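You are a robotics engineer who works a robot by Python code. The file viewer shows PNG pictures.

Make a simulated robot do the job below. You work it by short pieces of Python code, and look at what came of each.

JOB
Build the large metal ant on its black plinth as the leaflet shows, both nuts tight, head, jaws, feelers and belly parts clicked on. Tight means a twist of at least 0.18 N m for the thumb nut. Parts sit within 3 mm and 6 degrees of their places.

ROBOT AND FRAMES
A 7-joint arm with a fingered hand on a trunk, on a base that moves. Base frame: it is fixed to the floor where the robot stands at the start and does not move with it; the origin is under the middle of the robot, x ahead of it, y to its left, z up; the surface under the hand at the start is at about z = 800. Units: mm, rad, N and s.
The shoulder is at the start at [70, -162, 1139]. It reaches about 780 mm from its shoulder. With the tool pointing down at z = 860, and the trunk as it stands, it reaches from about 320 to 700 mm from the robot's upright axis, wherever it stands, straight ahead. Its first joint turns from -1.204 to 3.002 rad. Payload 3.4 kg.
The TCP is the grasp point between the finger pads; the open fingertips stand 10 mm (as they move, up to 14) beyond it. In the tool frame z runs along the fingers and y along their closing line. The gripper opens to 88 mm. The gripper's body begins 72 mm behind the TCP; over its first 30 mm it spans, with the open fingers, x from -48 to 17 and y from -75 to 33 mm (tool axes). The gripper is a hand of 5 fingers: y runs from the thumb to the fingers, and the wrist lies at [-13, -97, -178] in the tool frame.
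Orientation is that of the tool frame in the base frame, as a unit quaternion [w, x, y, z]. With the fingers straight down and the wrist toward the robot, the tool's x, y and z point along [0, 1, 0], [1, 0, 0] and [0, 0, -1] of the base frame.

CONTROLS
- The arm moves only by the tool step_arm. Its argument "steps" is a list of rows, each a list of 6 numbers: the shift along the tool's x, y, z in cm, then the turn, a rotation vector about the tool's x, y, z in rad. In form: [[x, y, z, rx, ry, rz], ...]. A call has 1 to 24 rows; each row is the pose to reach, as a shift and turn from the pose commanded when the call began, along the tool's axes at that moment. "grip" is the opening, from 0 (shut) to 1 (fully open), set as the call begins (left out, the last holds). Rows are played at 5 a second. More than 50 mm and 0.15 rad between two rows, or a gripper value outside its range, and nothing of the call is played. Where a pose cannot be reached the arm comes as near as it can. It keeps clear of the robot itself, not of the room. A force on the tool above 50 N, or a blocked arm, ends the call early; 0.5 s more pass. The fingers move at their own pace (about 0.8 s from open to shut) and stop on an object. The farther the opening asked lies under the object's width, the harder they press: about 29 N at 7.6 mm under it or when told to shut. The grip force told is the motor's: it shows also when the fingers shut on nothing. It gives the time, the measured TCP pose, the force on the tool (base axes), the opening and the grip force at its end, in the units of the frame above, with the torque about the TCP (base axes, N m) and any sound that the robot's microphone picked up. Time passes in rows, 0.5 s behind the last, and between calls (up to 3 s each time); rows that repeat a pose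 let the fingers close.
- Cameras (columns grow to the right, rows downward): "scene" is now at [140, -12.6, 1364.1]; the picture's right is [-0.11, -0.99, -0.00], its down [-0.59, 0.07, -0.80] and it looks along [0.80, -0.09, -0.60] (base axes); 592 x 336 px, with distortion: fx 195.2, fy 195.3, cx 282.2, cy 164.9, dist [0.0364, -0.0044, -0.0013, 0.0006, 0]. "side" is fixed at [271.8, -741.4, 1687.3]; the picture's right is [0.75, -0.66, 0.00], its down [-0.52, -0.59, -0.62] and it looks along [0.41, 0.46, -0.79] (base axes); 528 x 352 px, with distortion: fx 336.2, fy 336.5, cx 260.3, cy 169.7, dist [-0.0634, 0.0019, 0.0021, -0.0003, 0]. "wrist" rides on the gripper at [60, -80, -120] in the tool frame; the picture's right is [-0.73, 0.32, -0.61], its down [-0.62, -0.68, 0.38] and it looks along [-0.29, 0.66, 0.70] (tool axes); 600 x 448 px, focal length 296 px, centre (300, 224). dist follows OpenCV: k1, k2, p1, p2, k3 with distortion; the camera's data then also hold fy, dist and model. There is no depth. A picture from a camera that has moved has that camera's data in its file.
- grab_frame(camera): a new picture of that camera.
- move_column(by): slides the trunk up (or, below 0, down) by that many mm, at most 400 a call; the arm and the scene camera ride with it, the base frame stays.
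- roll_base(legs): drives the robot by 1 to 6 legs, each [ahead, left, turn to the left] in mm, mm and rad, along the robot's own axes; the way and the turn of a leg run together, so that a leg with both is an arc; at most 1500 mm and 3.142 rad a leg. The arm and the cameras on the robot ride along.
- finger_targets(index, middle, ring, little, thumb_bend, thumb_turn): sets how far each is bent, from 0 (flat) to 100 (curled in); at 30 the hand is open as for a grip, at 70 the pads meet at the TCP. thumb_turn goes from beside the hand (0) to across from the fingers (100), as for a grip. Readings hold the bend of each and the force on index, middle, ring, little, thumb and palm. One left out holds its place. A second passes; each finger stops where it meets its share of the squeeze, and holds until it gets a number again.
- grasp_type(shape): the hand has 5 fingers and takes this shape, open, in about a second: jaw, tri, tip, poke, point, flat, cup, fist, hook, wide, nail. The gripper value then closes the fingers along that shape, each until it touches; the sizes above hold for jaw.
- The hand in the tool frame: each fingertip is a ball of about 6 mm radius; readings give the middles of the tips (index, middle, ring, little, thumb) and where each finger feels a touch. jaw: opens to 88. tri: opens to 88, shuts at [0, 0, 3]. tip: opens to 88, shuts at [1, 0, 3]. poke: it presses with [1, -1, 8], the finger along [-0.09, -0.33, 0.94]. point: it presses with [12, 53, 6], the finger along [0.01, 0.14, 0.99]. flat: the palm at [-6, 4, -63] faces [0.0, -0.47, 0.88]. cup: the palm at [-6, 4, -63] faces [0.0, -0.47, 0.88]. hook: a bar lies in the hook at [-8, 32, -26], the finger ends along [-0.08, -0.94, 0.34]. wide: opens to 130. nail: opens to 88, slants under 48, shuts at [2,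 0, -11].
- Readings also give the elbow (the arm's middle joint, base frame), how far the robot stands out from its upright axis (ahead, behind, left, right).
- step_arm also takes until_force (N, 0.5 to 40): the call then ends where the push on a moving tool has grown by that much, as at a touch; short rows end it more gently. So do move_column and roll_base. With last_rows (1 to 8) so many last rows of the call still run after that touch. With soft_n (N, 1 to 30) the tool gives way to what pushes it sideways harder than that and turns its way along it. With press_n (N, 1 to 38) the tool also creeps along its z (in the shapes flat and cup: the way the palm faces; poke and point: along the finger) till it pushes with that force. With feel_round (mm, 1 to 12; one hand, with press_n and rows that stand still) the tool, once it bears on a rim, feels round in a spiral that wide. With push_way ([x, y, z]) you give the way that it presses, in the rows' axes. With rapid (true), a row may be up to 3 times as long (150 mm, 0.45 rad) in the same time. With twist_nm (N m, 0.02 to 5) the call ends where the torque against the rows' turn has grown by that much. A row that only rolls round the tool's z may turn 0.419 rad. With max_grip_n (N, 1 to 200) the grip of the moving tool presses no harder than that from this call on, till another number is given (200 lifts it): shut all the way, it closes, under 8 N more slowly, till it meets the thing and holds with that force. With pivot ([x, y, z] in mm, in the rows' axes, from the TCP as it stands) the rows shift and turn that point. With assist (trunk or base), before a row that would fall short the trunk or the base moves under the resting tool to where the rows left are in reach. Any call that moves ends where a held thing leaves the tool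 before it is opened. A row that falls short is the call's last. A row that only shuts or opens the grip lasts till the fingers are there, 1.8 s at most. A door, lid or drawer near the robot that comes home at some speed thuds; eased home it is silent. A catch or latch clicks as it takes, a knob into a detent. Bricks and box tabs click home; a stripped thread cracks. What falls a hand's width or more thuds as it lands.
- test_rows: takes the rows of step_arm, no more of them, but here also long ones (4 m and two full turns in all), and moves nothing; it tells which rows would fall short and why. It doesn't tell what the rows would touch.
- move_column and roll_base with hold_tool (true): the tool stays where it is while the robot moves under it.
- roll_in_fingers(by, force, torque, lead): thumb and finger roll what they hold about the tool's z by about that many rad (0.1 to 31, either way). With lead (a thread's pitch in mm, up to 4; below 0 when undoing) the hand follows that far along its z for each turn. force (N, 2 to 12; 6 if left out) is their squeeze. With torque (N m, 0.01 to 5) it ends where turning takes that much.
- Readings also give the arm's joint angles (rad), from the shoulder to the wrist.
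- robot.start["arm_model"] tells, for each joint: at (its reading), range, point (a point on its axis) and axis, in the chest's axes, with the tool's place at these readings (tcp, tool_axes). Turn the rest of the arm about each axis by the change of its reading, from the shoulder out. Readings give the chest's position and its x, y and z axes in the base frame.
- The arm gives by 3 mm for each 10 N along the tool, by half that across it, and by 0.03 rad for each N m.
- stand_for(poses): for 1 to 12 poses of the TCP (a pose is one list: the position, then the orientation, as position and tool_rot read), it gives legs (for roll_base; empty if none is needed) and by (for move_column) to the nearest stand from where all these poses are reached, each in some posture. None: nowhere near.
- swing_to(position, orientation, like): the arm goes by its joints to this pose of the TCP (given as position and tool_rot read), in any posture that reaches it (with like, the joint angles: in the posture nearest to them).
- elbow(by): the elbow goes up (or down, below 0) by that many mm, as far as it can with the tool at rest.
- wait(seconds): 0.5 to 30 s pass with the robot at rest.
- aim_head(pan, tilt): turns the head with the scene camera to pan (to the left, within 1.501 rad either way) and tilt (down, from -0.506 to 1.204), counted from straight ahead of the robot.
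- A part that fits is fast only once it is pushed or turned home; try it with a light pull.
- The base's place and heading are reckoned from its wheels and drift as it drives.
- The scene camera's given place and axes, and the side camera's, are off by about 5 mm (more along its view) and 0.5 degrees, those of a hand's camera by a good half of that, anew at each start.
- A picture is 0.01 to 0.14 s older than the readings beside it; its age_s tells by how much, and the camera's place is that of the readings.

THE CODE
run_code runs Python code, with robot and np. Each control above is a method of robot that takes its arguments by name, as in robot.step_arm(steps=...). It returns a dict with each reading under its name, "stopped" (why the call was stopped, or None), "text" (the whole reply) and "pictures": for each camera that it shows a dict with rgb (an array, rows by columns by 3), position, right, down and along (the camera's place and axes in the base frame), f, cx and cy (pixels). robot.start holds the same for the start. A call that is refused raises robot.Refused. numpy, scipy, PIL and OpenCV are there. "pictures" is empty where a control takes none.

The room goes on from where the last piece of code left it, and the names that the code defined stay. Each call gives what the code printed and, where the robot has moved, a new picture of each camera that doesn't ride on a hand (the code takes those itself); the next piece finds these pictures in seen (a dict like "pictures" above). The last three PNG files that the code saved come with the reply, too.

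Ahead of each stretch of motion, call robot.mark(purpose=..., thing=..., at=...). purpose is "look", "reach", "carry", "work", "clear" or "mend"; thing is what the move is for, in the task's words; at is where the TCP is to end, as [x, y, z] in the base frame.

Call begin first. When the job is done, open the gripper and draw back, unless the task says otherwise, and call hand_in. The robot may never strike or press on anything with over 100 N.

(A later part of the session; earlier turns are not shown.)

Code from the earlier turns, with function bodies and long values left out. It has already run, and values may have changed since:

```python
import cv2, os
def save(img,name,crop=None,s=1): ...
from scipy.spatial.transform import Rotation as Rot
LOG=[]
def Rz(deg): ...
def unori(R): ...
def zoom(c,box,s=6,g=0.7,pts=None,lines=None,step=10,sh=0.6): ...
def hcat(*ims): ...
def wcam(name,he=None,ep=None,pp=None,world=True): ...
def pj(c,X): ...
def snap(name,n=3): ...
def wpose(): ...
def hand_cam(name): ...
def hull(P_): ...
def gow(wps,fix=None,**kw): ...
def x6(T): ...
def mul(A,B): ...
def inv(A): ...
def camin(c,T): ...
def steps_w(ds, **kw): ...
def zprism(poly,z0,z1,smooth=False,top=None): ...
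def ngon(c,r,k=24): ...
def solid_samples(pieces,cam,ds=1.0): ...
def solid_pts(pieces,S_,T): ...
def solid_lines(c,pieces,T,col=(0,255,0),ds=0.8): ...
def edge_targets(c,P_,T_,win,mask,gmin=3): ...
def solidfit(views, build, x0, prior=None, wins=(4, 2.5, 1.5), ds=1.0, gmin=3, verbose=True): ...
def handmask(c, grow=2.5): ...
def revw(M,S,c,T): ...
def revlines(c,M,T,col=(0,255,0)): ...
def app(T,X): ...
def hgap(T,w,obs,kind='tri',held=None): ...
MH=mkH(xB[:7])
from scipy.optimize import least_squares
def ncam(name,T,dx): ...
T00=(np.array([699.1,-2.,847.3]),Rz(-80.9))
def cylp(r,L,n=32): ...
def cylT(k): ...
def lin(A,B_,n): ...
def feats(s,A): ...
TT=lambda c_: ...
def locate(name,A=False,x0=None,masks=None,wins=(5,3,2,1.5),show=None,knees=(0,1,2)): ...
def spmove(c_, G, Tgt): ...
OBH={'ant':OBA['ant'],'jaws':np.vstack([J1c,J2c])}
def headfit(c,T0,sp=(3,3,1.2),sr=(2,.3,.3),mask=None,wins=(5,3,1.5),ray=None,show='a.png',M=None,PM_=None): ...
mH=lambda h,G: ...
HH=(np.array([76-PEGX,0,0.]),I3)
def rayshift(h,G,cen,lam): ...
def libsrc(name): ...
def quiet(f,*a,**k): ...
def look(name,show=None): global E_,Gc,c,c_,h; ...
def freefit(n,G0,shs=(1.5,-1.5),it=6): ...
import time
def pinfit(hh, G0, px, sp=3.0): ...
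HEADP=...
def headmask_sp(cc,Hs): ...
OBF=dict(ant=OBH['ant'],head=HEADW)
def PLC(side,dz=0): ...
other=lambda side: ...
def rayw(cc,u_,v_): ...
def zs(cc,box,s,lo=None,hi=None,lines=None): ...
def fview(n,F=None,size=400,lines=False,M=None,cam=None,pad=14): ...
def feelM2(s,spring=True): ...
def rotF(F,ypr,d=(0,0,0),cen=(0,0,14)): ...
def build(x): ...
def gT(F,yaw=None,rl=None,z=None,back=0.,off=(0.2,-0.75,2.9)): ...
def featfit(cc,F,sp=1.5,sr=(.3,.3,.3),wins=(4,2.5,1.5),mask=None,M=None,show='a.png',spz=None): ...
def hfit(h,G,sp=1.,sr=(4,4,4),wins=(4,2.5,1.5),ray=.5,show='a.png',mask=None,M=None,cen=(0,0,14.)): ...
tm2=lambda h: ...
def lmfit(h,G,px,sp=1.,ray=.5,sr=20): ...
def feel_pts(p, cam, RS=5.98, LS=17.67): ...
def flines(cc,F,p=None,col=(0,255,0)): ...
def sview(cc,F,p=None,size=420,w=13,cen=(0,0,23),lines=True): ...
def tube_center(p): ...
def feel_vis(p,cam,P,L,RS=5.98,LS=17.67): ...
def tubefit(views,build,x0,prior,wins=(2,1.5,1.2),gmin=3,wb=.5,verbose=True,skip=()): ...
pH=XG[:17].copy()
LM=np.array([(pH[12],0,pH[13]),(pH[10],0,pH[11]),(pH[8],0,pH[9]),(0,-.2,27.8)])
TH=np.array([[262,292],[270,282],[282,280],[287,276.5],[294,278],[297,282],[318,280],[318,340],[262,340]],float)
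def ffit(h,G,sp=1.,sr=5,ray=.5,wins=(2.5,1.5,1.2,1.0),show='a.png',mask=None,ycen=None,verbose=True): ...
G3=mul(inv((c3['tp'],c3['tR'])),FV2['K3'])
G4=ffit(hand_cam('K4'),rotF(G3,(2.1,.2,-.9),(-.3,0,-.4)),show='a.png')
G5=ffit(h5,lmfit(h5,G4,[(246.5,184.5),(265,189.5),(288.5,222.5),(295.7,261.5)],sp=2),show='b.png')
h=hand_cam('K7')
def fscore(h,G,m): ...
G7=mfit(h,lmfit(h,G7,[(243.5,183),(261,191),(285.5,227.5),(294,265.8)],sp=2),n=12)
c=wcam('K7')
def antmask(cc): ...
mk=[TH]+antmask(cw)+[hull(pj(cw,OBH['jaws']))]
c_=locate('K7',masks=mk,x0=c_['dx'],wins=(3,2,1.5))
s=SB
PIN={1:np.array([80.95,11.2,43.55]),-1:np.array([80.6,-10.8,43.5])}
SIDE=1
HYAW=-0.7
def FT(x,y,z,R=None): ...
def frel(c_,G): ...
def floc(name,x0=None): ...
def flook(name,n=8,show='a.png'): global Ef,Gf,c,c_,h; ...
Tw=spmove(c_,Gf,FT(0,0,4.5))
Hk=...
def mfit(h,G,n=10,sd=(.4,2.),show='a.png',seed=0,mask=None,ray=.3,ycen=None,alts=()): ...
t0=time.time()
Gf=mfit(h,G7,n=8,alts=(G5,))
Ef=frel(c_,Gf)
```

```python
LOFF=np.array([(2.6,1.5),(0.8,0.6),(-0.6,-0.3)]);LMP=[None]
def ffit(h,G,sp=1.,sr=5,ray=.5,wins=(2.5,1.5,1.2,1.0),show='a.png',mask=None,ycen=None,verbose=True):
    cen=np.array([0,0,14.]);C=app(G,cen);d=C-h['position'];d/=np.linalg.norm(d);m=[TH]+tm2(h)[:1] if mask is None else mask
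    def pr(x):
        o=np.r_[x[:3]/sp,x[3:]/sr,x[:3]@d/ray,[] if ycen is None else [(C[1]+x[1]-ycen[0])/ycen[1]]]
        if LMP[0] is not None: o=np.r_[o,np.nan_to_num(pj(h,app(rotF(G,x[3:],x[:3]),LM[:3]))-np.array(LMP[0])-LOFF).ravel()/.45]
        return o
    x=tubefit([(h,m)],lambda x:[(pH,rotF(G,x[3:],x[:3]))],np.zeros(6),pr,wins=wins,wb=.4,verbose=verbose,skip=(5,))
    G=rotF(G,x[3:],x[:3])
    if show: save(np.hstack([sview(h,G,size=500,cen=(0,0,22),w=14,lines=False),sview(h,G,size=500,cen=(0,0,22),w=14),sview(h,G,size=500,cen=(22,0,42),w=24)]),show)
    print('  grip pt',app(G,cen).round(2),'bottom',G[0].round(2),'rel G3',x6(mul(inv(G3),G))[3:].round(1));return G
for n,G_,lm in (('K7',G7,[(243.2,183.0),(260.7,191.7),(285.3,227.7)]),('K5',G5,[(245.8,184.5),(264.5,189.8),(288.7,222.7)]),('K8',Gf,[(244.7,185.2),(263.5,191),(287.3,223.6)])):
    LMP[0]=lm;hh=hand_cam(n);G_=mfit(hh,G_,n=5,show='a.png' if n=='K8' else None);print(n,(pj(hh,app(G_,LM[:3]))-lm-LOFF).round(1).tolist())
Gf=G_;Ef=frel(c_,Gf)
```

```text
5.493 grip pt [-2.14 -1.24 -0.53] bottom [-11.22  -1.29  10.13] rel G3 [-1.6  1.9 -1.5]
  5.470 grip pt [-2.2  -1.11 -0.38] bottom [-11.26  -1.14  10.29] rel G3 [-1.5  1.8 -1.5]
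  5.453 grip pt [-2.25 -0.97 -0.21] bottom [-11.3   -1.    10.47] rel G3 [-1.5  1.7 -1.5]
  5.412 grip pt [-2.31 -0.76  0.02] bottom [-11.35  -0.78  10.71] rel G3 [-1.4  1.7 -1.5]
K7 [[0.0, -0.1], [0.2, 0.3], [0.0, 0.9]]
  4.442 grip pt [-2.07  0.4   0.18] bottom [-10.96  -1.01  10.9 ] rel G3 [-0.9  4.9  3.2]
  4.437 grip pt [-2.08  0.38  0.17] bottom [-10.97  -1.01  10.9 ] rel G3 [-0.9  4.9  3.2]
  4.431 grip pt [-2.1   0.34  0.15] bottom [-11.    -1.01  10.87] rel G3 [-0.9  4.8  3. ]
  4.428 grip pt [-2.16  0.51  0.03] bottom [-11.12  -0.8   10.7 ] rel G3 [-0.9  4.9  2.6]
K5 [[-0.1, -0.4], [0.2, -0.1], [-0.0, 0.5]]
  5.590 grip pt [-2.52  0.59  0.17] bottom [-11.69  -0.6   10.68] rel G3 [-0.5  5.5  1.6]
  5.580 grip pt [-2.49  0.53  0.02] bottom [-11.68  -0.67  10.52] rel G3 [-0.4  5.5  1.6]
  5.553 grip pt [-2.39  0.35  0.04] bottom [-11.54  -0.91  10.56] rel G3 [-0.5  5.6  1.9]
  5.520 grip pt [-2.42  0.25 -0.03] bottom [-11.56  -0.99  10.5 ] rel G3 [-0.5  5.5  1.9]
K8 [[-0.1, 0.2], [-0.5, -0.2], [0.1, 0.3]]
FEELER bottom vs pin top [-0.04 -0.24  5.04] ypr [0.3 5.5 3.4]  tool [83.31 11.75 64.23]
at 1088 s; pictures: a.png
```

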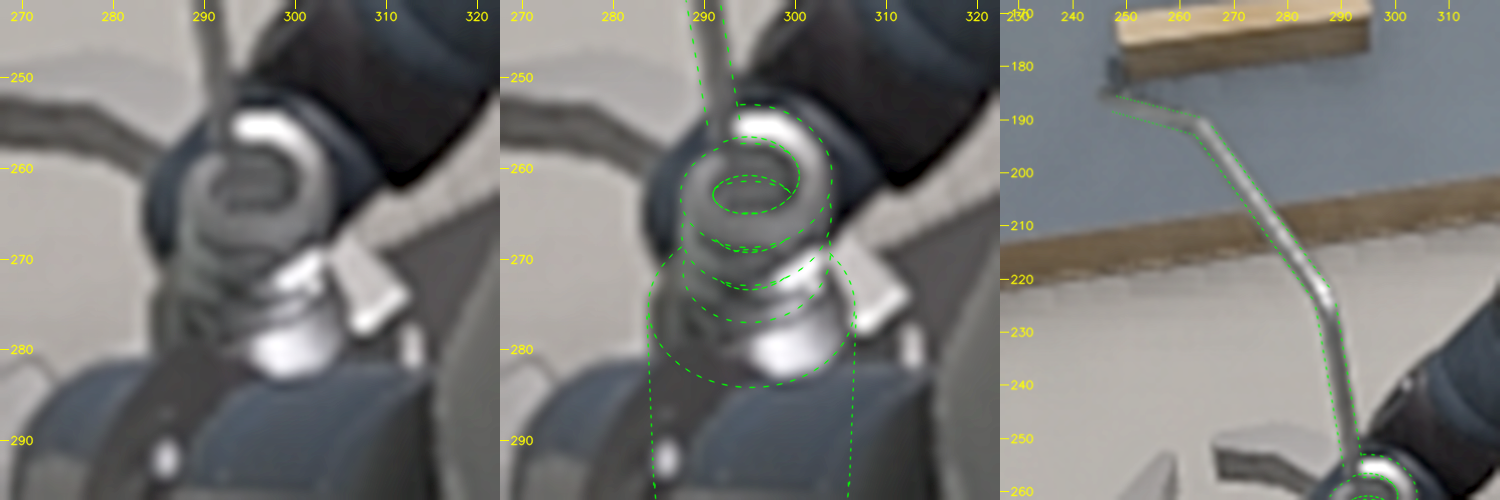

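```python
Gf=rayshift(h,Gf,(0,0,14.),-0.5);Ef=frel(c_,Gf);G8=Gf
Rm=Rz(HYAW)@Rot.from_euler('ZYX',(0,1.0,0.9),degrees=True).as_matrix()
Tw=spmove(c_,Gf,FT(0,0,1.6,Rm));print(Tw[0]-wpose()[0],unori(Tw[1]))
r=gow([Tw],v=6,w=0.06,fix=0,hold=1)
c=snap('K9',10);h=hand_cam('K9')
def wireview(h,name='b.png'):
    save(np.hstack([cv2.resize(np.array(zs(h,(236,172,276,202),16)),(640,480)),cv2.resize(np.array(zs(h,(272,208,302,238),16)),(480,480)),cv2.resize(np.array(zoom(h,(275,246,315,286),12)),(480,480))]),name)
wireview(h);c_=floc('K9',c_['dx']);Ef=frel(c_,Gf);print(r['bend'])
```

```text
FEELER bottom vs pin top [-0.27 -0.1   5.46] ypr [0.3 5.5 3.4]  tool [83.31 11.75 64.23]
[ 0.6   1.03 -3.74] [-131.4     3.52   40.87]
t 1089.4 F [-0.3, 0.2, 0.5] T [-0.03, -0.02, 0.0] w 5.9 ff 3.2 [3.2, 0.0, 0.1, 0.1, 3.2, 0.1] q [-0.878, 2.278, -0.66, 1.377, -1.141, 1.014, 0.164]
   > touch: [[-0.1, 4.0, 2.7], -, -, -, [0.3, -5.8, 2.3]]
   world [724.77 -77.7  906.9 ] [-131.39    3.42   41.06] err [ 0.47  0.09 -1.06] psi -5 clear 64
locate K9 [ 4.32 -1.39 -0.92  0.04 -0.02 -0.02] sd [0.22 0.13 0.53] n [23, 10, 60, 0] med 0.29
FEELER bottom vs pin top [ 0.74 -0.46 -0.21] ypr [-0.   1.   1.1]  tool [83.12 11.99 58.68]
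[66.0, 97.0, 99.0, 100.0, 68.0, 100.0]
at 1089 s; pictures: scene, side, b.png
```

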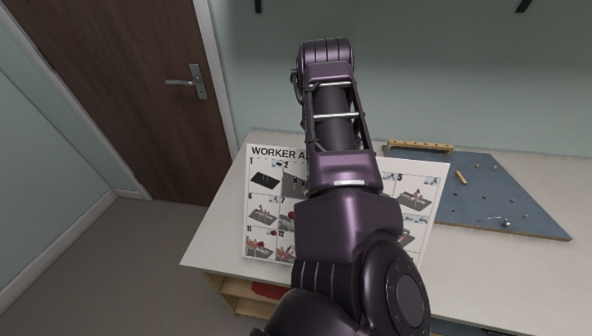

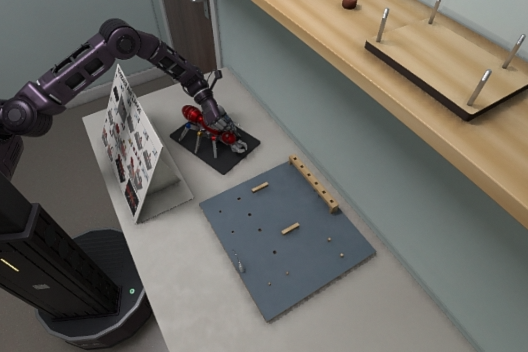

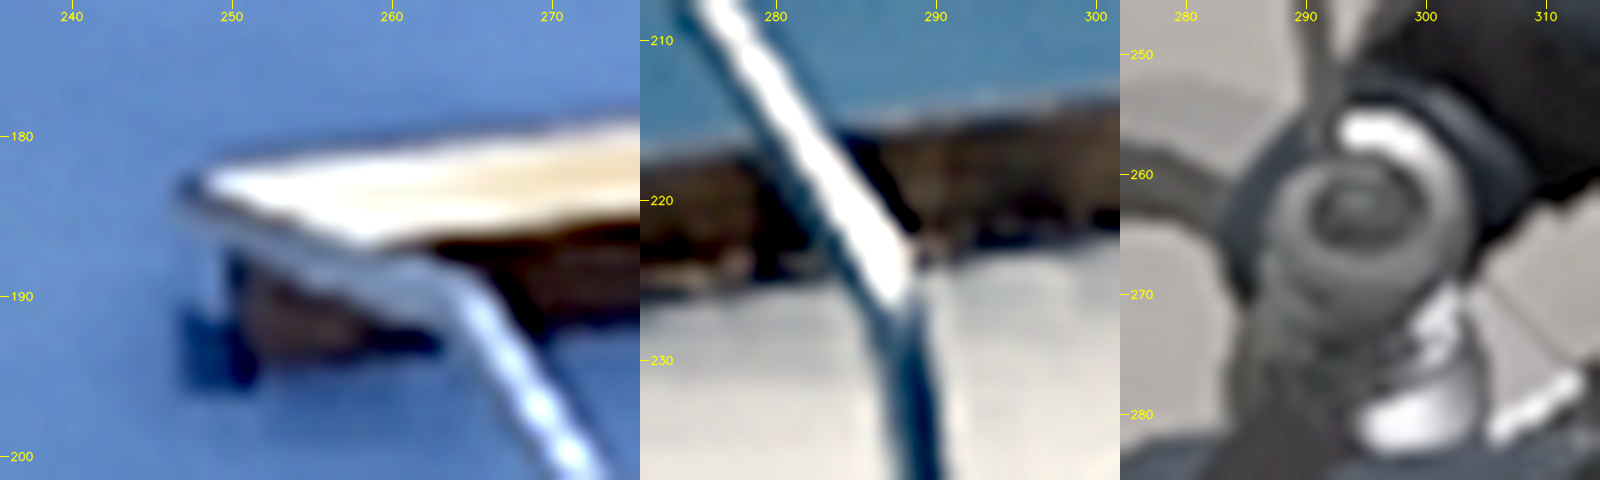

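```python
LMP[0]=[(246.3,183.3),(263.7,189.8),(286.8,224.3)]
Gf=mfit(h,Gf,n=5);print((pj(h,app(Gf,LM[:3]))-LMP[0]-LOFF).round(1).tolist());Ef=frel(c_,Gf)
L=[]
for j in range(3): L+=solid_lines(c_,cylp(s[10],s[11]),cylT(s[12+5*j:17+5*j]))
P_,T_=feats(s,False);L+=[(np.array([i,j]),(0,255,0)) for i,j in zip(pj(c_,P_-T_*.4),pj(c_,P_+T_*.4))]+revlines(c_,MH,(np.array([68.23,.67,0.02]),Hk[1]))
save(zoom(c_,(130,230,500,448),3.5,lines=L,step=20),'b.png');print(s[:12])
```

```text
6.041 grip pt [-2.13 -0.09 -0.05] bottom [-11.18  -0.95  10.6 ] rel G3 [-2.1  4.   0.9]
  5.989 grip pt [-2.11 -0.1  -0.11] bottom [-11.18  -0.95  10.52] rel G3 [-2.1  4.1  0.9]
  5.978 grip pt [-2.11  0.1   0.05] bottom [-11.18  -0.8   10.68] rel G3 [-2.   4.2  1. ]
  5.939 grip pt [-2.12  0.   -0.11] bottom [-11.21  -0.85  10.5 ] rel G3 [-2.1  4.2  0.8]
[[-0.2, 0.1], [0.1, 0.5], [0.4, 0.7]]
FEELER bottom vs pin top [ 1.02 -0.12 -0.24] ypr [-1.6 -0.5  0.6]  tool [83.12 11.99 58.68]
[ 13.12  13.21   0.     4.02   3.07 -37.92  95.7  139.79 -96.85  -0.01   8.19   9.47]
at 1089 s; pictures: a.png, b.png
```

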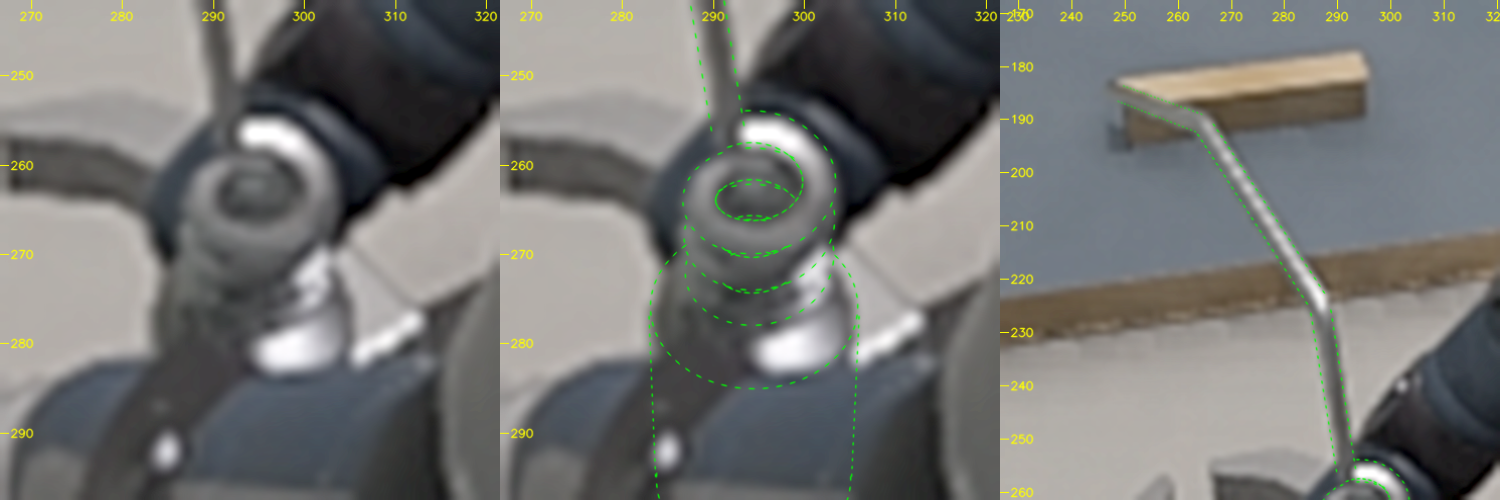

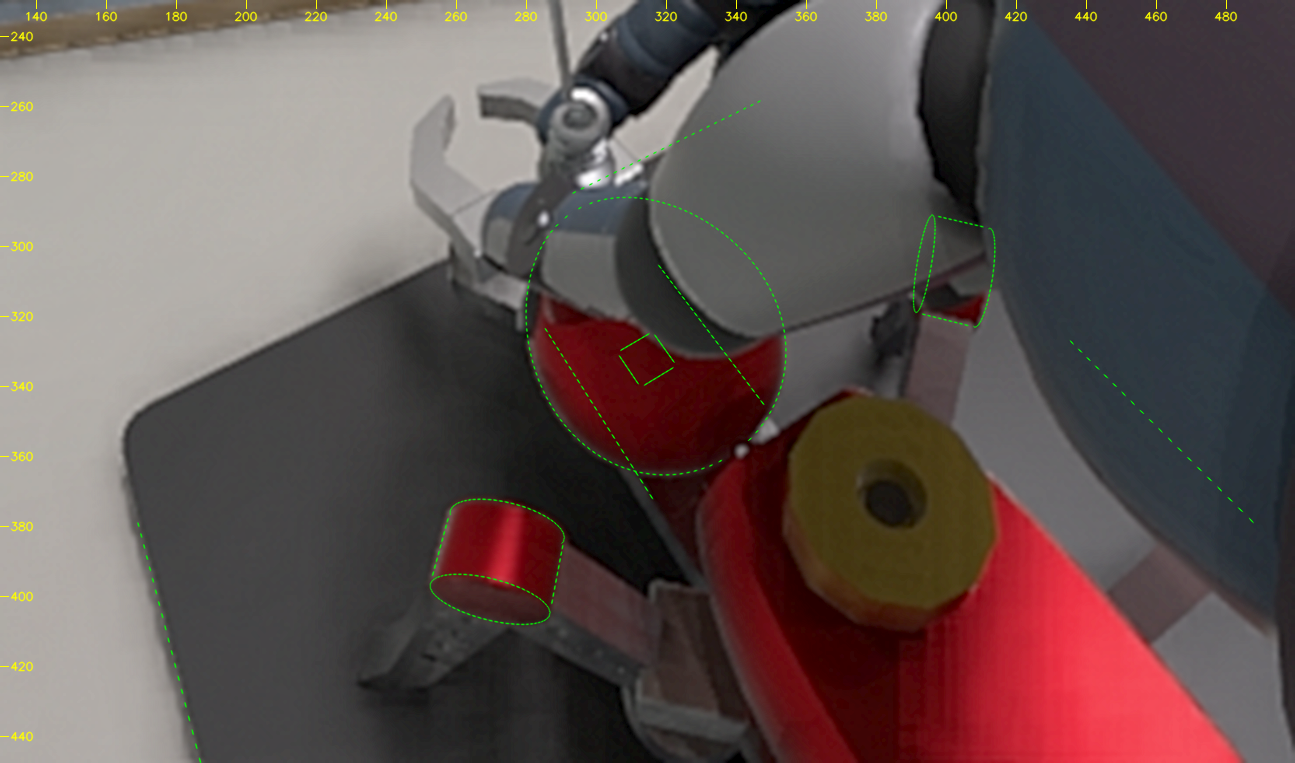

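```python
Hk=(np.array([68.23,.67,0.02]),Hk[1])
cK7=quiet(locate,'K7',masks=mk,x0=[3.54,-.38,-.44,.02,-.01,-.08],wins=(2,1.5))
CH_={}
for n in ('H46','H47','H45'):
    hh=hand_cam(n);cc=quiet(locate,n,masks=[]);CH_[n]=quiet(locate,n,masks=mH(hh,mul(inv(TT(cc)),HH)))
def nutM(x): return [zprism(ngon((0,0),x[3],12),-x[5],0)],(np.array(x[:3]),Rz(x[4]))
def tri(cs,pxs):
    A=np.zeros((3,3));b=np.zeros(3)
    for cc,p in zip(cs,pxs): o,d=rayw(cc,*p);P=np.eye(3)-np.outer(d,d);A+=P;b+=P@o
    return np.linalg.solve(A,b)
nc=tri([cK7,CH_['H46']],[(370,408),(193,244)]);print(nc)
VS=[(cK7,handmask(cK7))]+[(cc,handmask(cc)) for cc in CH_.values()]
best_=None
for ph in range(0,30,6):
    x=quiet(solidfit,VS,lambda x:[nutM(x)]*len(VS),[nc[0],nc[1],50.2,14.5,ph,10],prior=lambda x:[(x[5]-10)/2],wins=(4,2.5,1.5),ds=1.2)
    M_,T_=nutM(x);e=[]
    for cc,m in VS:
        P_,Tt=solid_pts(M_,solid_samples(M_,camin(cc,T_),1.),T_);ok,tg,nn=edge_targets(cc,P_,Tt,1.5,m,3);e.append(np.abs(((pj(cc,P_)-tg)*nn).sum(1))[ok])
    sc=np.median(np.concatenate(e));print(x.round(2),sc.round(3))
    if best_ is None or sc<best_[0]: best_=(sc,x)
XN=best_[1];ims=[]
for cc,m in VS[:3]:
    u_=pj(cc,XN[:3]);ims.append(zoom(cc,(u_[0]-40,u_[1]-40,u_[0]+40,u_[1]+40),6,lines=solid_lines(cc,*nutM(XN))))
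save(hcat(*ims),'a.png')
```

```text
[24.99 -1.03 51.11]
[25.   -0.91 50.45 12.97  5.3  13.65] 0.382
[24.95 -0.88 50.39 12.96  6.68 13.25] 0.392
[24.92 -0.82 50.38 13.02  8.1  10.94] 0.347
[24.92 -0.86 50.33 13.07 14.51 11.16] 0.436
[24.91 -0.96 50.45 13.08 26.06 12.5 ] 0.387
at 1089 s; pictures: a.png
```

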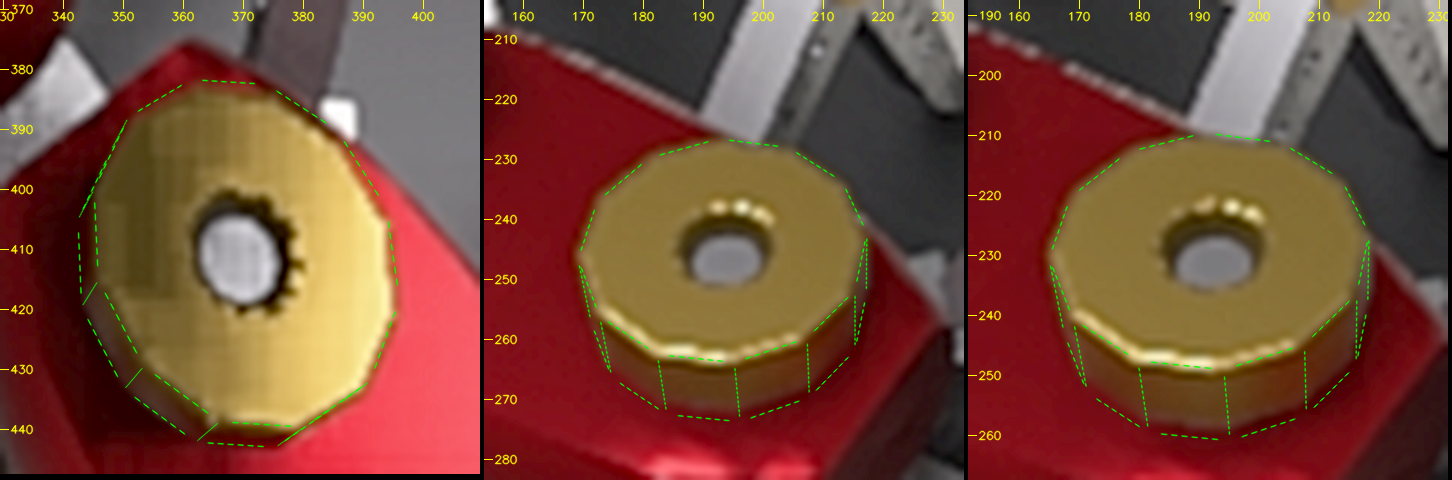

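```python
def nutM(x): return [zprism(ngon((0,0),x[3],12),-x[5],0)],(np.array(x[:3]),Rz(x[4]))
best_=None
for ph in range(0,30,5):
    x=quiet(solidfit,VS[:1],lambda x:[nutM(x)],[24.6,-.9,49.8,12.9,ph,7],prior=lambda x:[(x[5]-7)/1,(x[2]-49.8)/.05],wins=(2.5,1.5,1.2),ds=1.0)
    M_,T_=nutM(x);P_,Tt=solid_pts(M_,solid_samples(M_,camin(cK7,T_),1.),T_);ok,tg,nn=edge_targets(cK7,P_,Tt,1.5,VS[0][1],3);sc=np.mean(np.minimum(1,np.abs(((pj(cK7,P_)-tg)*nn).sum(1))[ok]));print(x.round(2),sc.round(3))
    if best_ is None or sc<best_[0]: best_=(sc,x)
XN=best_[1]
Rpl=Rz(np.degrees(s[9]))
def plin(xf,yf=s[6]):
    o=[lin((xf,30,s[5]),(xf,80,s[5]),25),lin((60,yf,s[5]),(122,yf,s[5]),25)];return np.vstack([a@Rpl.T for a,b in o]),np.vstack([b@Rpl.T for a,b in o])
P_,T_=plin(s[7]);ok,tg,nn=edge_targets(cK7,P_,T_,2.5,[],2)
sol=least_squares(lambda y:(((pj(cK7,plin(*y)[0])-tg)*nn).sum(1))[ok],[s[7],s[6]],loss='soft_l1',f_scale=.3);print(sol.x,s[7],s[6],np.std(sol.fun));PLX=sol.x
def loc3(name,x0,wins=(3,2,1.5,1.2),show=None,extra=[]):
    x=np.array(x0,float);pcs=cylp(s[10],s[11]);Mn,Tn_=nutM(XN)
    for win in wins:
        cc=ncam(name,T00,x);m=handmask(cc,1.)+[TH]+extra;PP=[];EE=[]
        def add(P_,T_,g=3): PP.append(P_);EE.append(edge_targets(cc,P_,T_,win,m,g))
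        add(*plin(*PLX),2)
        for j in (0,1,2): T_=cylT(s[12+5*j:17+5*j]);add(*solid_pts(pcs,solid_samples(pcs,camin(cc,T_),.9),T_),4)
        add(*solid_pts(Mn,solid_samples(Mn,camin(cc,Tn_),1.2),Tn_))
        add(*revw(MH,MH.samples(camin(cc,Hk),.8),cc,Hk),2)
        P_=np.vstack(PP);ok,tg,nn=[np.concatenate([e[k] for e in EE]) for k in range(3)]
        raw=lambda y:(((pj(ncam(name,T00,y),P_)-tg)*nn).sum(1))[ok]
        def res(y): r_=raw(y)/.3;return np.r_[np.sign(r_)*np.sqrt(np.log1p(r_**2/1.5)*1.5)*.4,(y-np.r_[x0[:3],cK7['dx'][3:]])/[3,3,3,.1,.1,.1]]
        sol=least_squares(res,x,x_scale='jac',max_nfev=10);x=sol.x
    sd=np.sqrt(np.diag(np.linalg.pinv(sol.jac.T@sol.jac)));print('loc3',name,x.round(2),'sd',sd[:3].round(2),'n',[int(e[0].sum()) for e in EE],'med %.2f'%np.median(np.abs(raw(x))))
    cc=ncam(name,T00,x);cc['dx']=x
    if show: save(zoom(cc,(130,230,500,448),3.5,lines=[(np.array([i,i+.2]),(0,255,0)) for i in pj(cc,P_[ok])],step=20),show)
    return cc
for n,G_ in (('K7',G7),('K8',G8),('K9',Gf)):
    cc=loc3(n,[3.6,-.5,-.4,0,0,0],show='a.png');frel(cc,G_)
c_=cc
```

```text
[24.91 -0.48 49.8  12.71  4.91  7.89] 0.376
[24.84 -0.41 49.8  12.7   5.92  8.06] 0.415
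[24.73 -0.33 49.8  12.79  8.68  8.02] 0.412
[24.66 -0.32 49.8  12.78 14.87  7.9 ] 0.475
[24.68 -0.48 49.8  12.79 28.45  7.55] 0.57
[24.56 -0.14 49.8  12.92 33.94  7.27] 0.337
[139.42  95.65] 139.78588978555246 95.69689242320536 0.1327561416246334
loc3 K7 [ 3.56 -0.45 -0.53  0.03 -0.01 -0.1 ] sd [0.09 0.14 0.27] n [40, 39, 59, 0, 56, 94] med 0.18
FEELER bottom vs pin top [ 7.54 -7.02 33.47] ypr [-2.6 -0.3 -0.9]  tool [90.17  4.91 92.67]
loc3 K8 [ 3.6  -0.49 -0.64  0.04 -0.12 -0.14] sd [0.07 0.11 0.27] n [47, 13, 62, 0, 61, 49] med 0.25
FEELER bottom vs pin top [-0.21 -0.19  4.99] ypr [0.2 5.4 3.4]  tool [83.35 11.64 63.76]
loc3 K9 [ 4.17 -1.41 -0.41  0.03  0.01 -0.04] sd [0.07 0.12 0.24] n [42, 3, 60, 0, 53, 45] med 0.23
FEELER bottom vs pin top [ 0.87 -0.15  0.28] ypr [-1.7 -0.4  0.5]  tool [82.97 11.96 59.19]
at 1089 s; pictures: a.png
```

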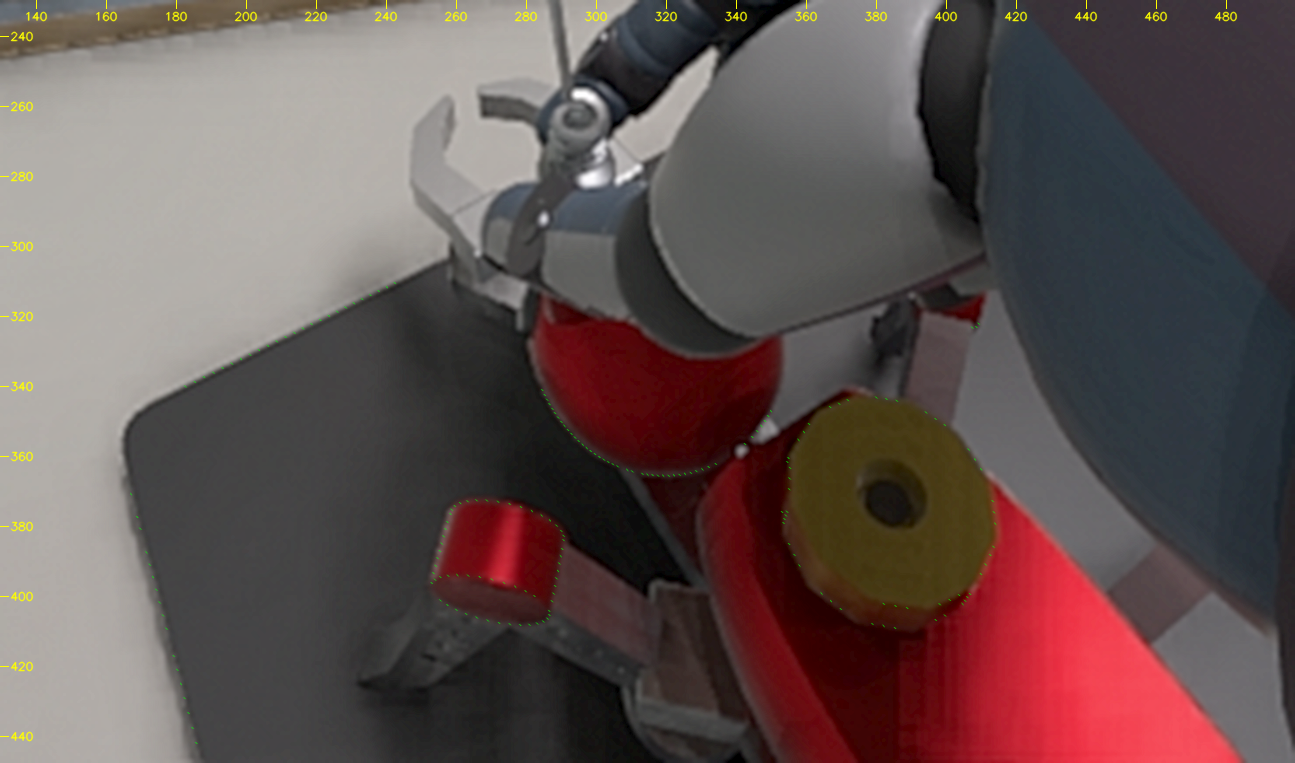

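```python
Gf=rayshift(h,Gf,(0,0,14.),-0.7);Ef=frel(c_,Gf);G9=Gf
r=steps_w([T00[1]@np.array((-0.5,0.0,-0.8))]*2)
c=snap('K10',10);h=hand_cam('K10');wireview(h);c_=loc3('K10',c_['dx']);Ef=frel(c_,Gf);print(r['bend'])
```

```text
FEELER bottom vs pin top [0.5  0.07 0.84] ypr [-1.7 -0.4  0.5]  tool [82.97 11.96 59.19]
t 1089.9 F [-0.3, 0.6, -0.5] T [-0.01, 0.0, -0.01] w 5.9 ff 2.7 [3.2, 0.1, 0.0, 0.1, 3.2, 0.1] q [-0.881, 2.278, -0.656, 1.377, -1.141, 1.012, 0.166]
   > touch: [[0.3, 5.0, 1.7], -, -, -, [0.6, -4.8, 1.7]]
   moved [-0.2  -0.11  1.3 ] world [724.57 -77.81 908.2 ] [-131.39    3.42   41.06] clear 64
loc3 K10 [ 3.49 -1.25 -2.41  0.04  0.01 -0.03] sd [0.07 0.11 0.25] n [43, 2, 62, 0, 57, 43] med 0.24
FEELER bottom vs pin top [-0.1   0.02  0.13] ypr [-1.6 -0.4  0.5]  tool [82.37 11.91 58.49]
[66.0, 97.0, 99.0, 100.0, 68.0, 100.0]
at 1090 s; pictures: scene, side, b.png
```

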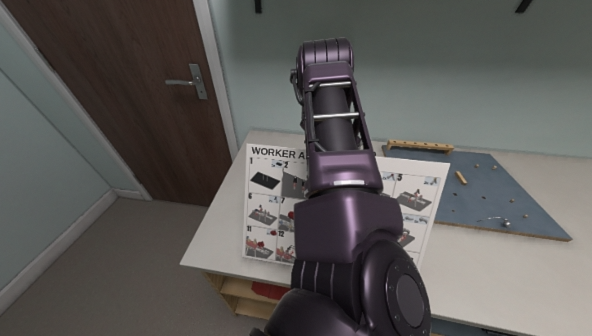

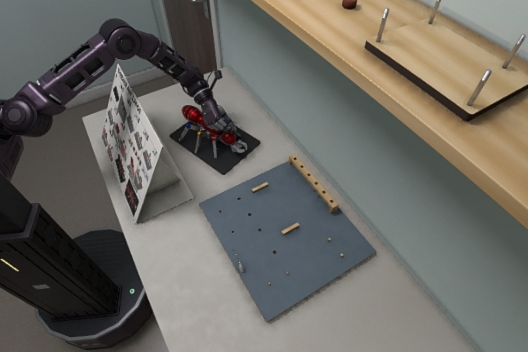

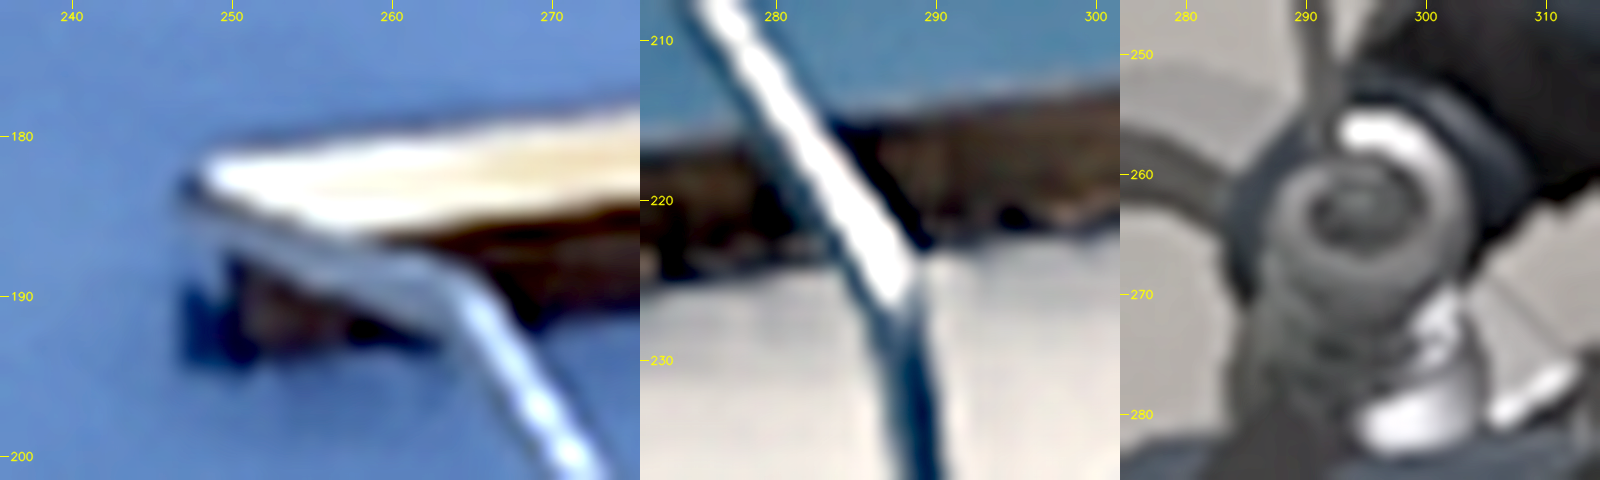

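```python
r=steps_w([T00[1]@np.array((0.0,0.0,z)) for z in (-1.0,-2.0,-2.0)])
c=snap('K11',10);h=hand_cam('K11');wireview(h);c_=loc3('K11',c_['dx']);Ef=frel(c_,Gf);print(r['bend'])
```

```text
t 1091.3 F [-0.6, -0.3, 0.0] T [-0.01, 0.03, 0.0] w 6.8 ff 3.3 [2.7, 0.0, 0.0, 0.0, 2.8, 0.1] q [-0.89, 2.274, -0.651, 1.374, -1.141, 1.011, 0.169]
   > touch: [[-0.6, 6.1, 1.9], -, -, -, [-1.0, -4.4, 2.5]]
   moved [ 0.53 -1.09 -2.9 ] world [725.1  -78.89 905.3 ] [-131.39    3.42   41.06] clear 63
loc3 K11 [ 2.69 -1.69 -2.06  0.06  0.02 -0.02] sd [0.07 0.11 0.24] n [40, 3, 62, 0, 54, 42] med 0.28
FEELER bottom vs pin top [ 0.26 -0.07 -2.42] ypr [-1.6 -0.4  0.6]  tool [82.73 11.82 55.94]
[66.0, 97.0, 99.0, 100.0, 67.0, 100.0]
at 1091 s; pictures: scene, side, b.png
```

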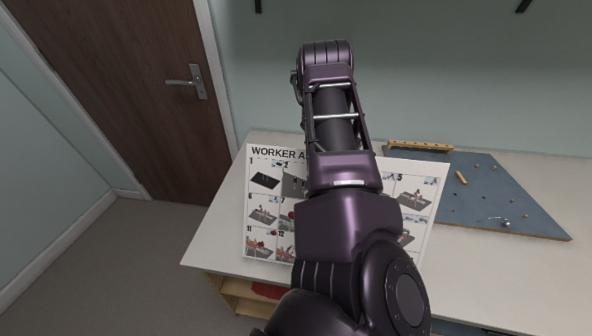

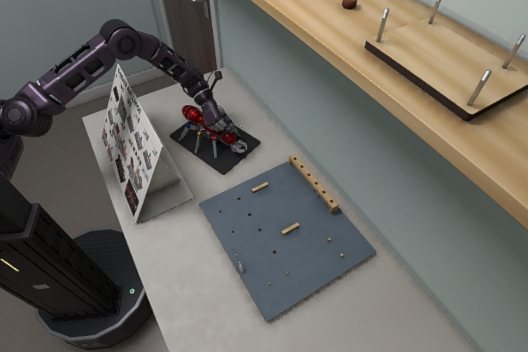

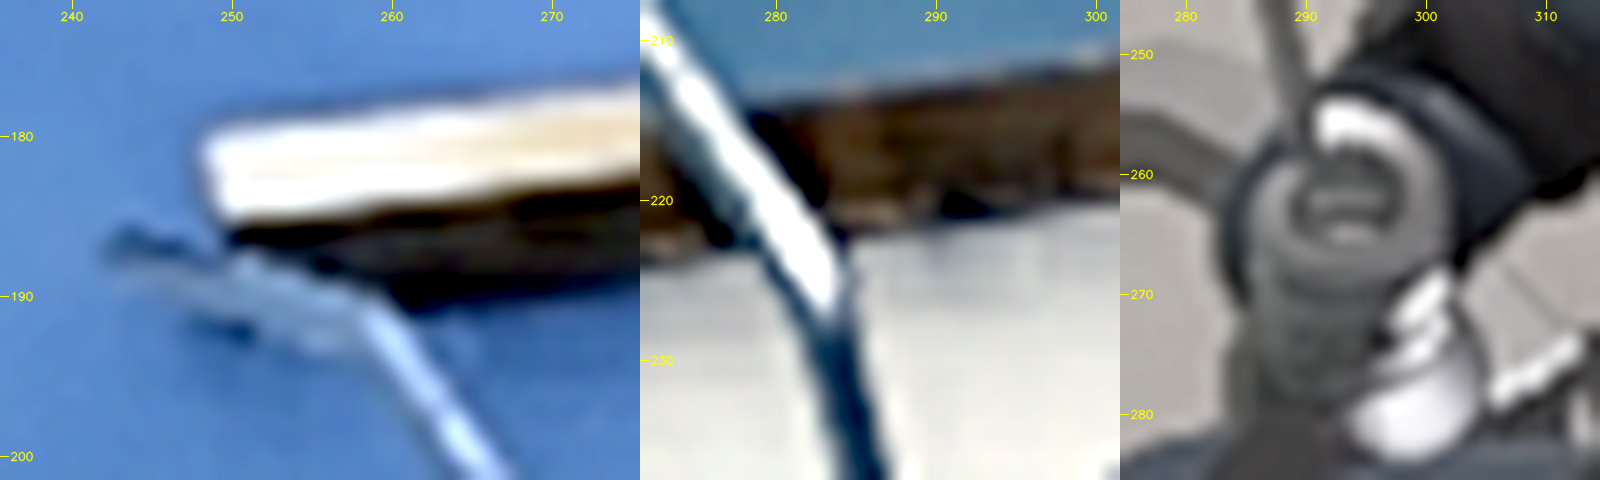

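```python
LMP[0]=[(241.8,186.8),(258,191.8),(282.3,225.0)]
G_=lmfit(h,Gf,np.r_[np.array(LMP[0])+LOFF,[(293.3,261.6)]],sp=1,ray=.2)
Gf=mfit(h,G_,n=5);print((pj(h,app(Gf,LM[:3]))-LMP[0]-LOFF).round(1).tolist());Ef=frel(c_,Gf);print('K9 grip pt',app(G9,(0,0,14)),G9[0])
print('ray in spine',(Ef[0]-c_['position'])/np.linalg.norm(Ef[0]-c_['position']))
```

```text
lm [-0.1  0.2 -0.1  1.2  2.5 -3.2] [-0.  -0.1 -0.   0.2  0.  -0.4 -0.   0.4]
  5.692 grip pt [-1.86 -0.11 -0.64] bottom [-11.59  -0.74   9.41] rel G3 [-0.7  6.2 -2.1]
  5.673 grip pt [-1.88 -0.15 -0.65] bottom [-11.6   -0.78   9.4 ] rel G3 [-0.7  6.2 -2.1]
  5.672 grip pt [-1.88 -0.12 -0.66] bottom [-11.62  -0.73   9.38] rel G3 [-0.7  6.2 -2.1]
  5.667 grip pt [-1.87 -0.13 -0.65] bottom [-11.6   -0.75   9.39] rel G3 [-0.7  6.2 -2.1]
[[-0.1, -0.5], [0.0, -0.1], [0.2, -0.4]]
FEELER bottom vs pin top [-0.11 -1.1  -2.34] ypr [-0.2  1.8 -2.5]  tool [82.73 11.82 55.94]
K9 grip pt [-1.86 -0.45 -0.58] [-10.91  -1.31  10.06]
ray in spine [ 0.48 -0.29 -0.83]
at 1091 s; pictures: a.png
```

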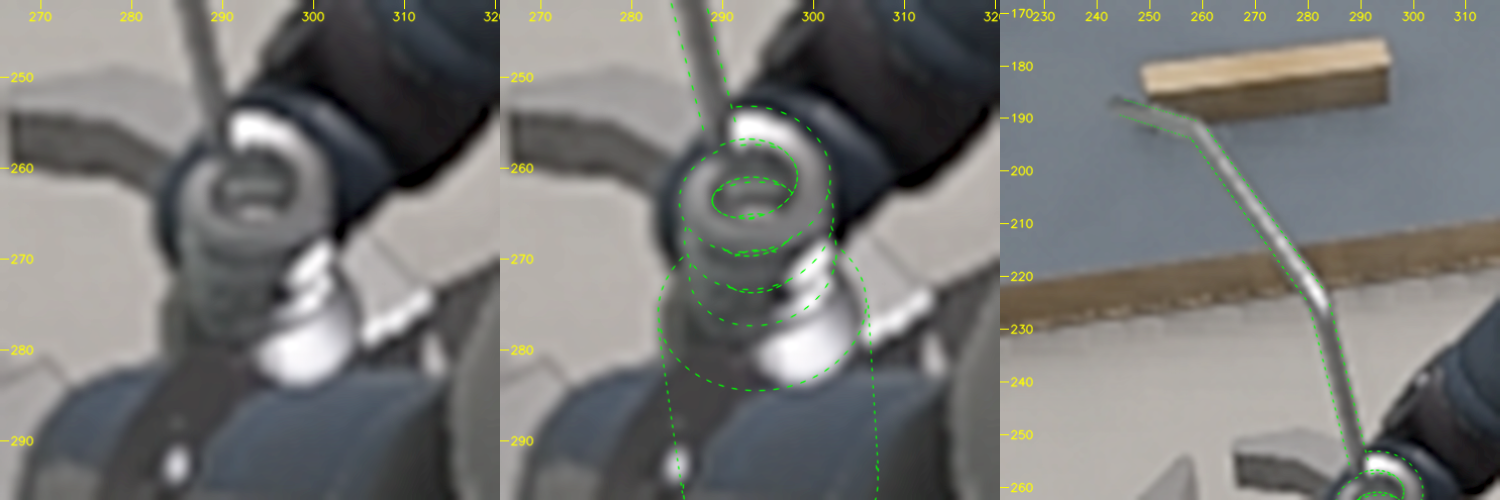

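```python
G11=Gf
r=steps_w([T00[1]@np.array(d) for d in [(-0.3,-0.3,-1.0),(-0.5,-0.6,-2.0),(-0.5,-0.6,-3.0),(-0.5,-0.6,-3.0)]])
c=snap('K12',10);h=hand_cam('K12');wireview(h);c_=loc3('K12',c_['dx']);Ef=frel(c_,Gf);print(r['bend'])
LMP[0]=None;Gf=mfit(h,Gf,n=5,alts=(G9,));Ef=frel(c_,Gf)
```

```text
t 1092.4 F [-0.3, -0.3, 0.9] T [0.03, 0.02, 0.01] w 7.5 ff 2.4 [3.1, 0.0, 0.0, 0.1, 2.7, 0.0] q [-0.901, 2.271, -0.642, 1.37, -1.143, 1.009, 0.176]
   > touch: [[-1.3, 5.9, 2.1], -, -, -, [-1.5, -4.7, 1.1]]
   moved [-1.16  2.27 -4.3 ] world [723.94 -76.62 901.  ] [-131.39    3.42   41.06] clear 61
loc3 K12 [ 4.59 -1.87 -3.11  0.05  0.01 -0.07] sd [0.13 0.13 0.33] n [22, 2, 19, 0, 23, 42] med 0.38
FEELER bottom vs pin top [-0.64 -2.06 -7.69] ypr [-0.3  1.7 -2.6]  tool [82.2  10.86 50.59]
[66.0, 97.0, 99.0, 100.0, 66.0, 100.0]
  5.522 grip pt [-1.72  1.09 -1.16] bottom [-10.1    2.34   9.98] rel G3 [-0.  -4.2 -3.3]
  5.501 grip pt [-1.71  1.08 -1.13] bottom [-10.04   2.4   10.05] rel G3 [ 0.3 -4.5 -3.4]
  5.495 grip pt [-1.73  1.1  -1.14] bottom [-10.03   2.52  10.05] rel G3 [ 0.1 -4.9 -3.6]
  5.487 grip pt [-1.75  0.92 -1.25] bottom [-10.21   2.04   9.84] rel G3 [-0.5 -3.6 -3.2]
FEELER bottom vs pin top [ 2.45 -3.45 -6.96] ypr [ 0.5 -8.6 -3.9]  tool [82.2  10.86 50.59]
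at 1092 s; pictures: scene, side, b.png, a.png
```

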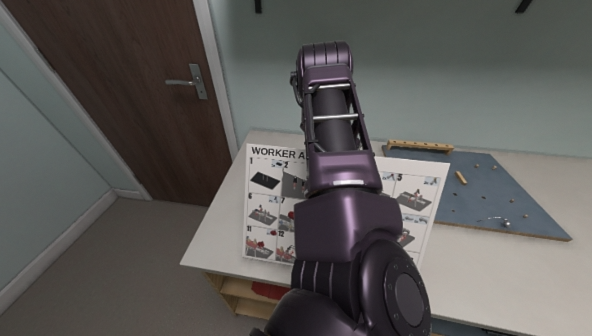

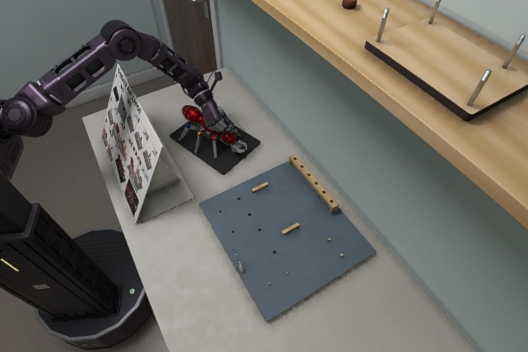

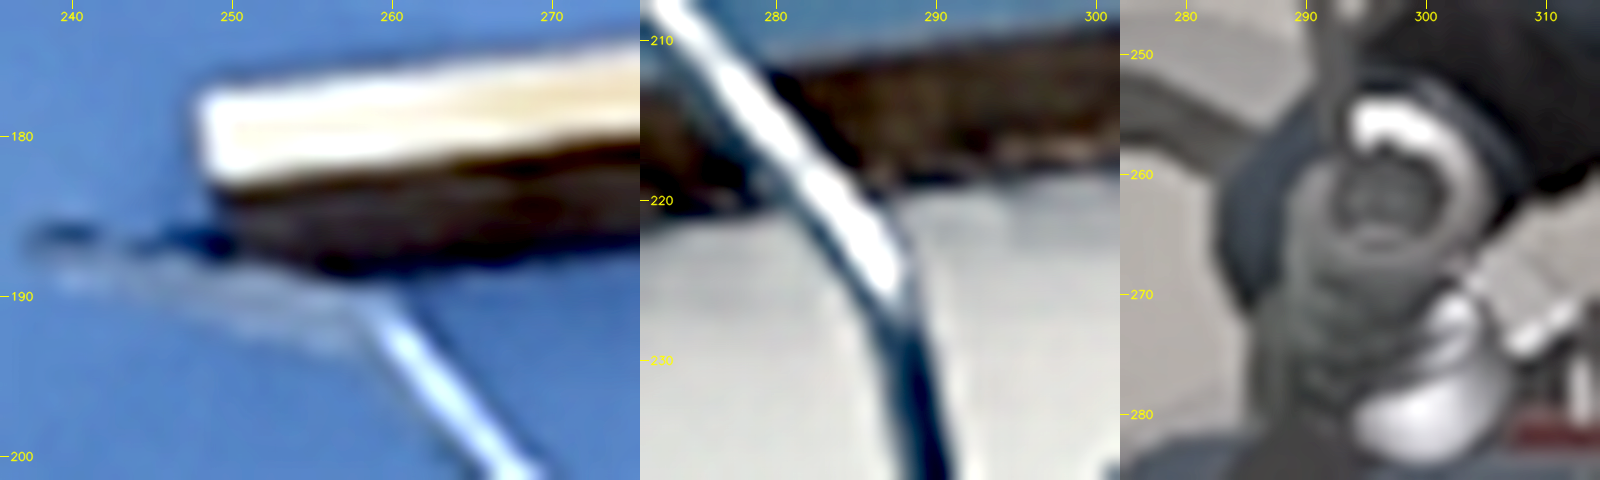

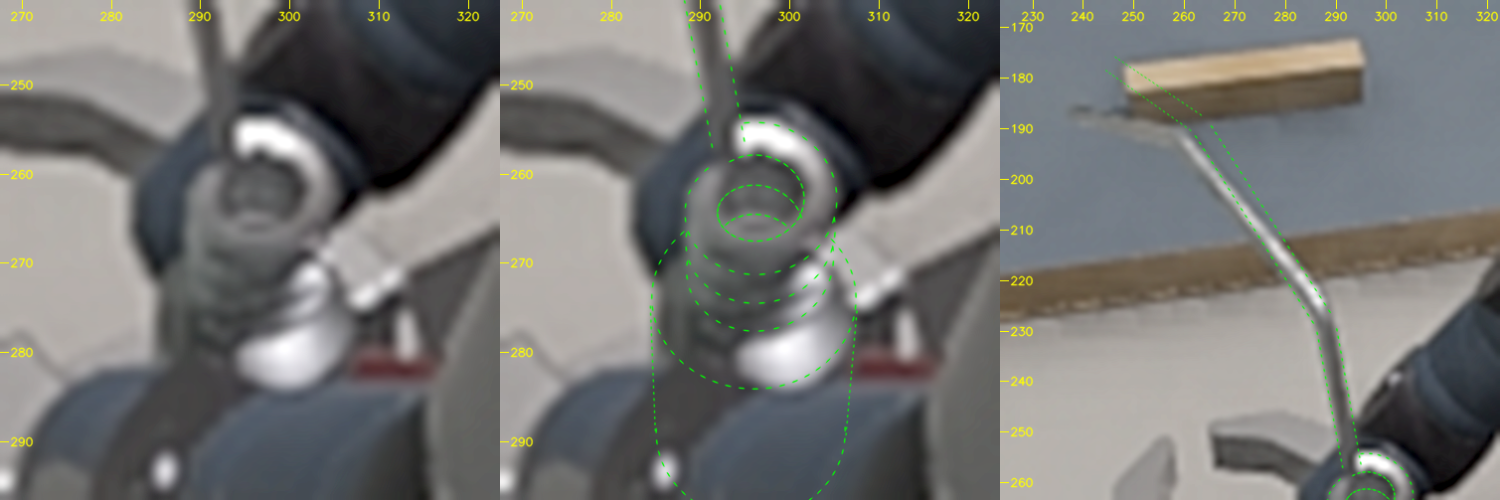

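```python
c_=quiet(loc3,'K12',[3.5,-1.2,-1,0,0,0],wins=(7,5,3));c_=loc3('K12',c_['dx'],show='b.png')
LMP[0]=[(236.8,186.5),(258.7,191.3),(286.8,224.3)]
G_=lmfit(h,G11,np.r_[np.array(LMP[0])+LOFF,[(296.8,262)]],sp=1.5,ray=.2)
Gf=mfit(h,G_,n=5);print((pj(h,app(Gf,LM[:3]))-LMP[0]-LOFF).round(1).tolist());Ef=frel(c_,Gf)
```

```text
loc3 K12 [ 5.22 -1.41 -2.05 -0.11 -0.06 -0.12] sd [0.08 0.11 0.23] n [43, 2, 52, 0, 54, 39] med 0.31
lm [-0.4  0.2 -0.4  5.3 -2.1  3.2] [ 0.1 -0.1 -0.1  0.6  0.5  0.3 -0.6 -0.7]
  5.656 grip pt [-2.28  0.24 -1.03] bottom [-11.36  -0.77   9.58] rel G3 [4.9 4.4 1.8]
  5.645 grip pt [-2.28  0.26 -1.03] bottom [-11.37  -0.74   9.58] rel G3 [4.9 4.4 1.8]
  5.629 grip pt [-2.28  0.24 -1.04] bottom [-11.37  -0.75   9.57] rel G3 [4.9 4.3 1.7]
  5.605 grip pt [-2.3   0.19 -1.05] bottom [-11.38  -0.76   9.56] rel G3 [4.9 4.3 1.7]
[[-0.1, -0.0], [-0.2, 0.3], [0.4, -0.1]]
FEELER bottom vs pin top [ 0.21 -1.43 -6.6 ] ypr [ 5.3 -0.1  0.7]  tool [82.83 11.32 51.65]
at 1092 s; pictures: b.png, a.png
```

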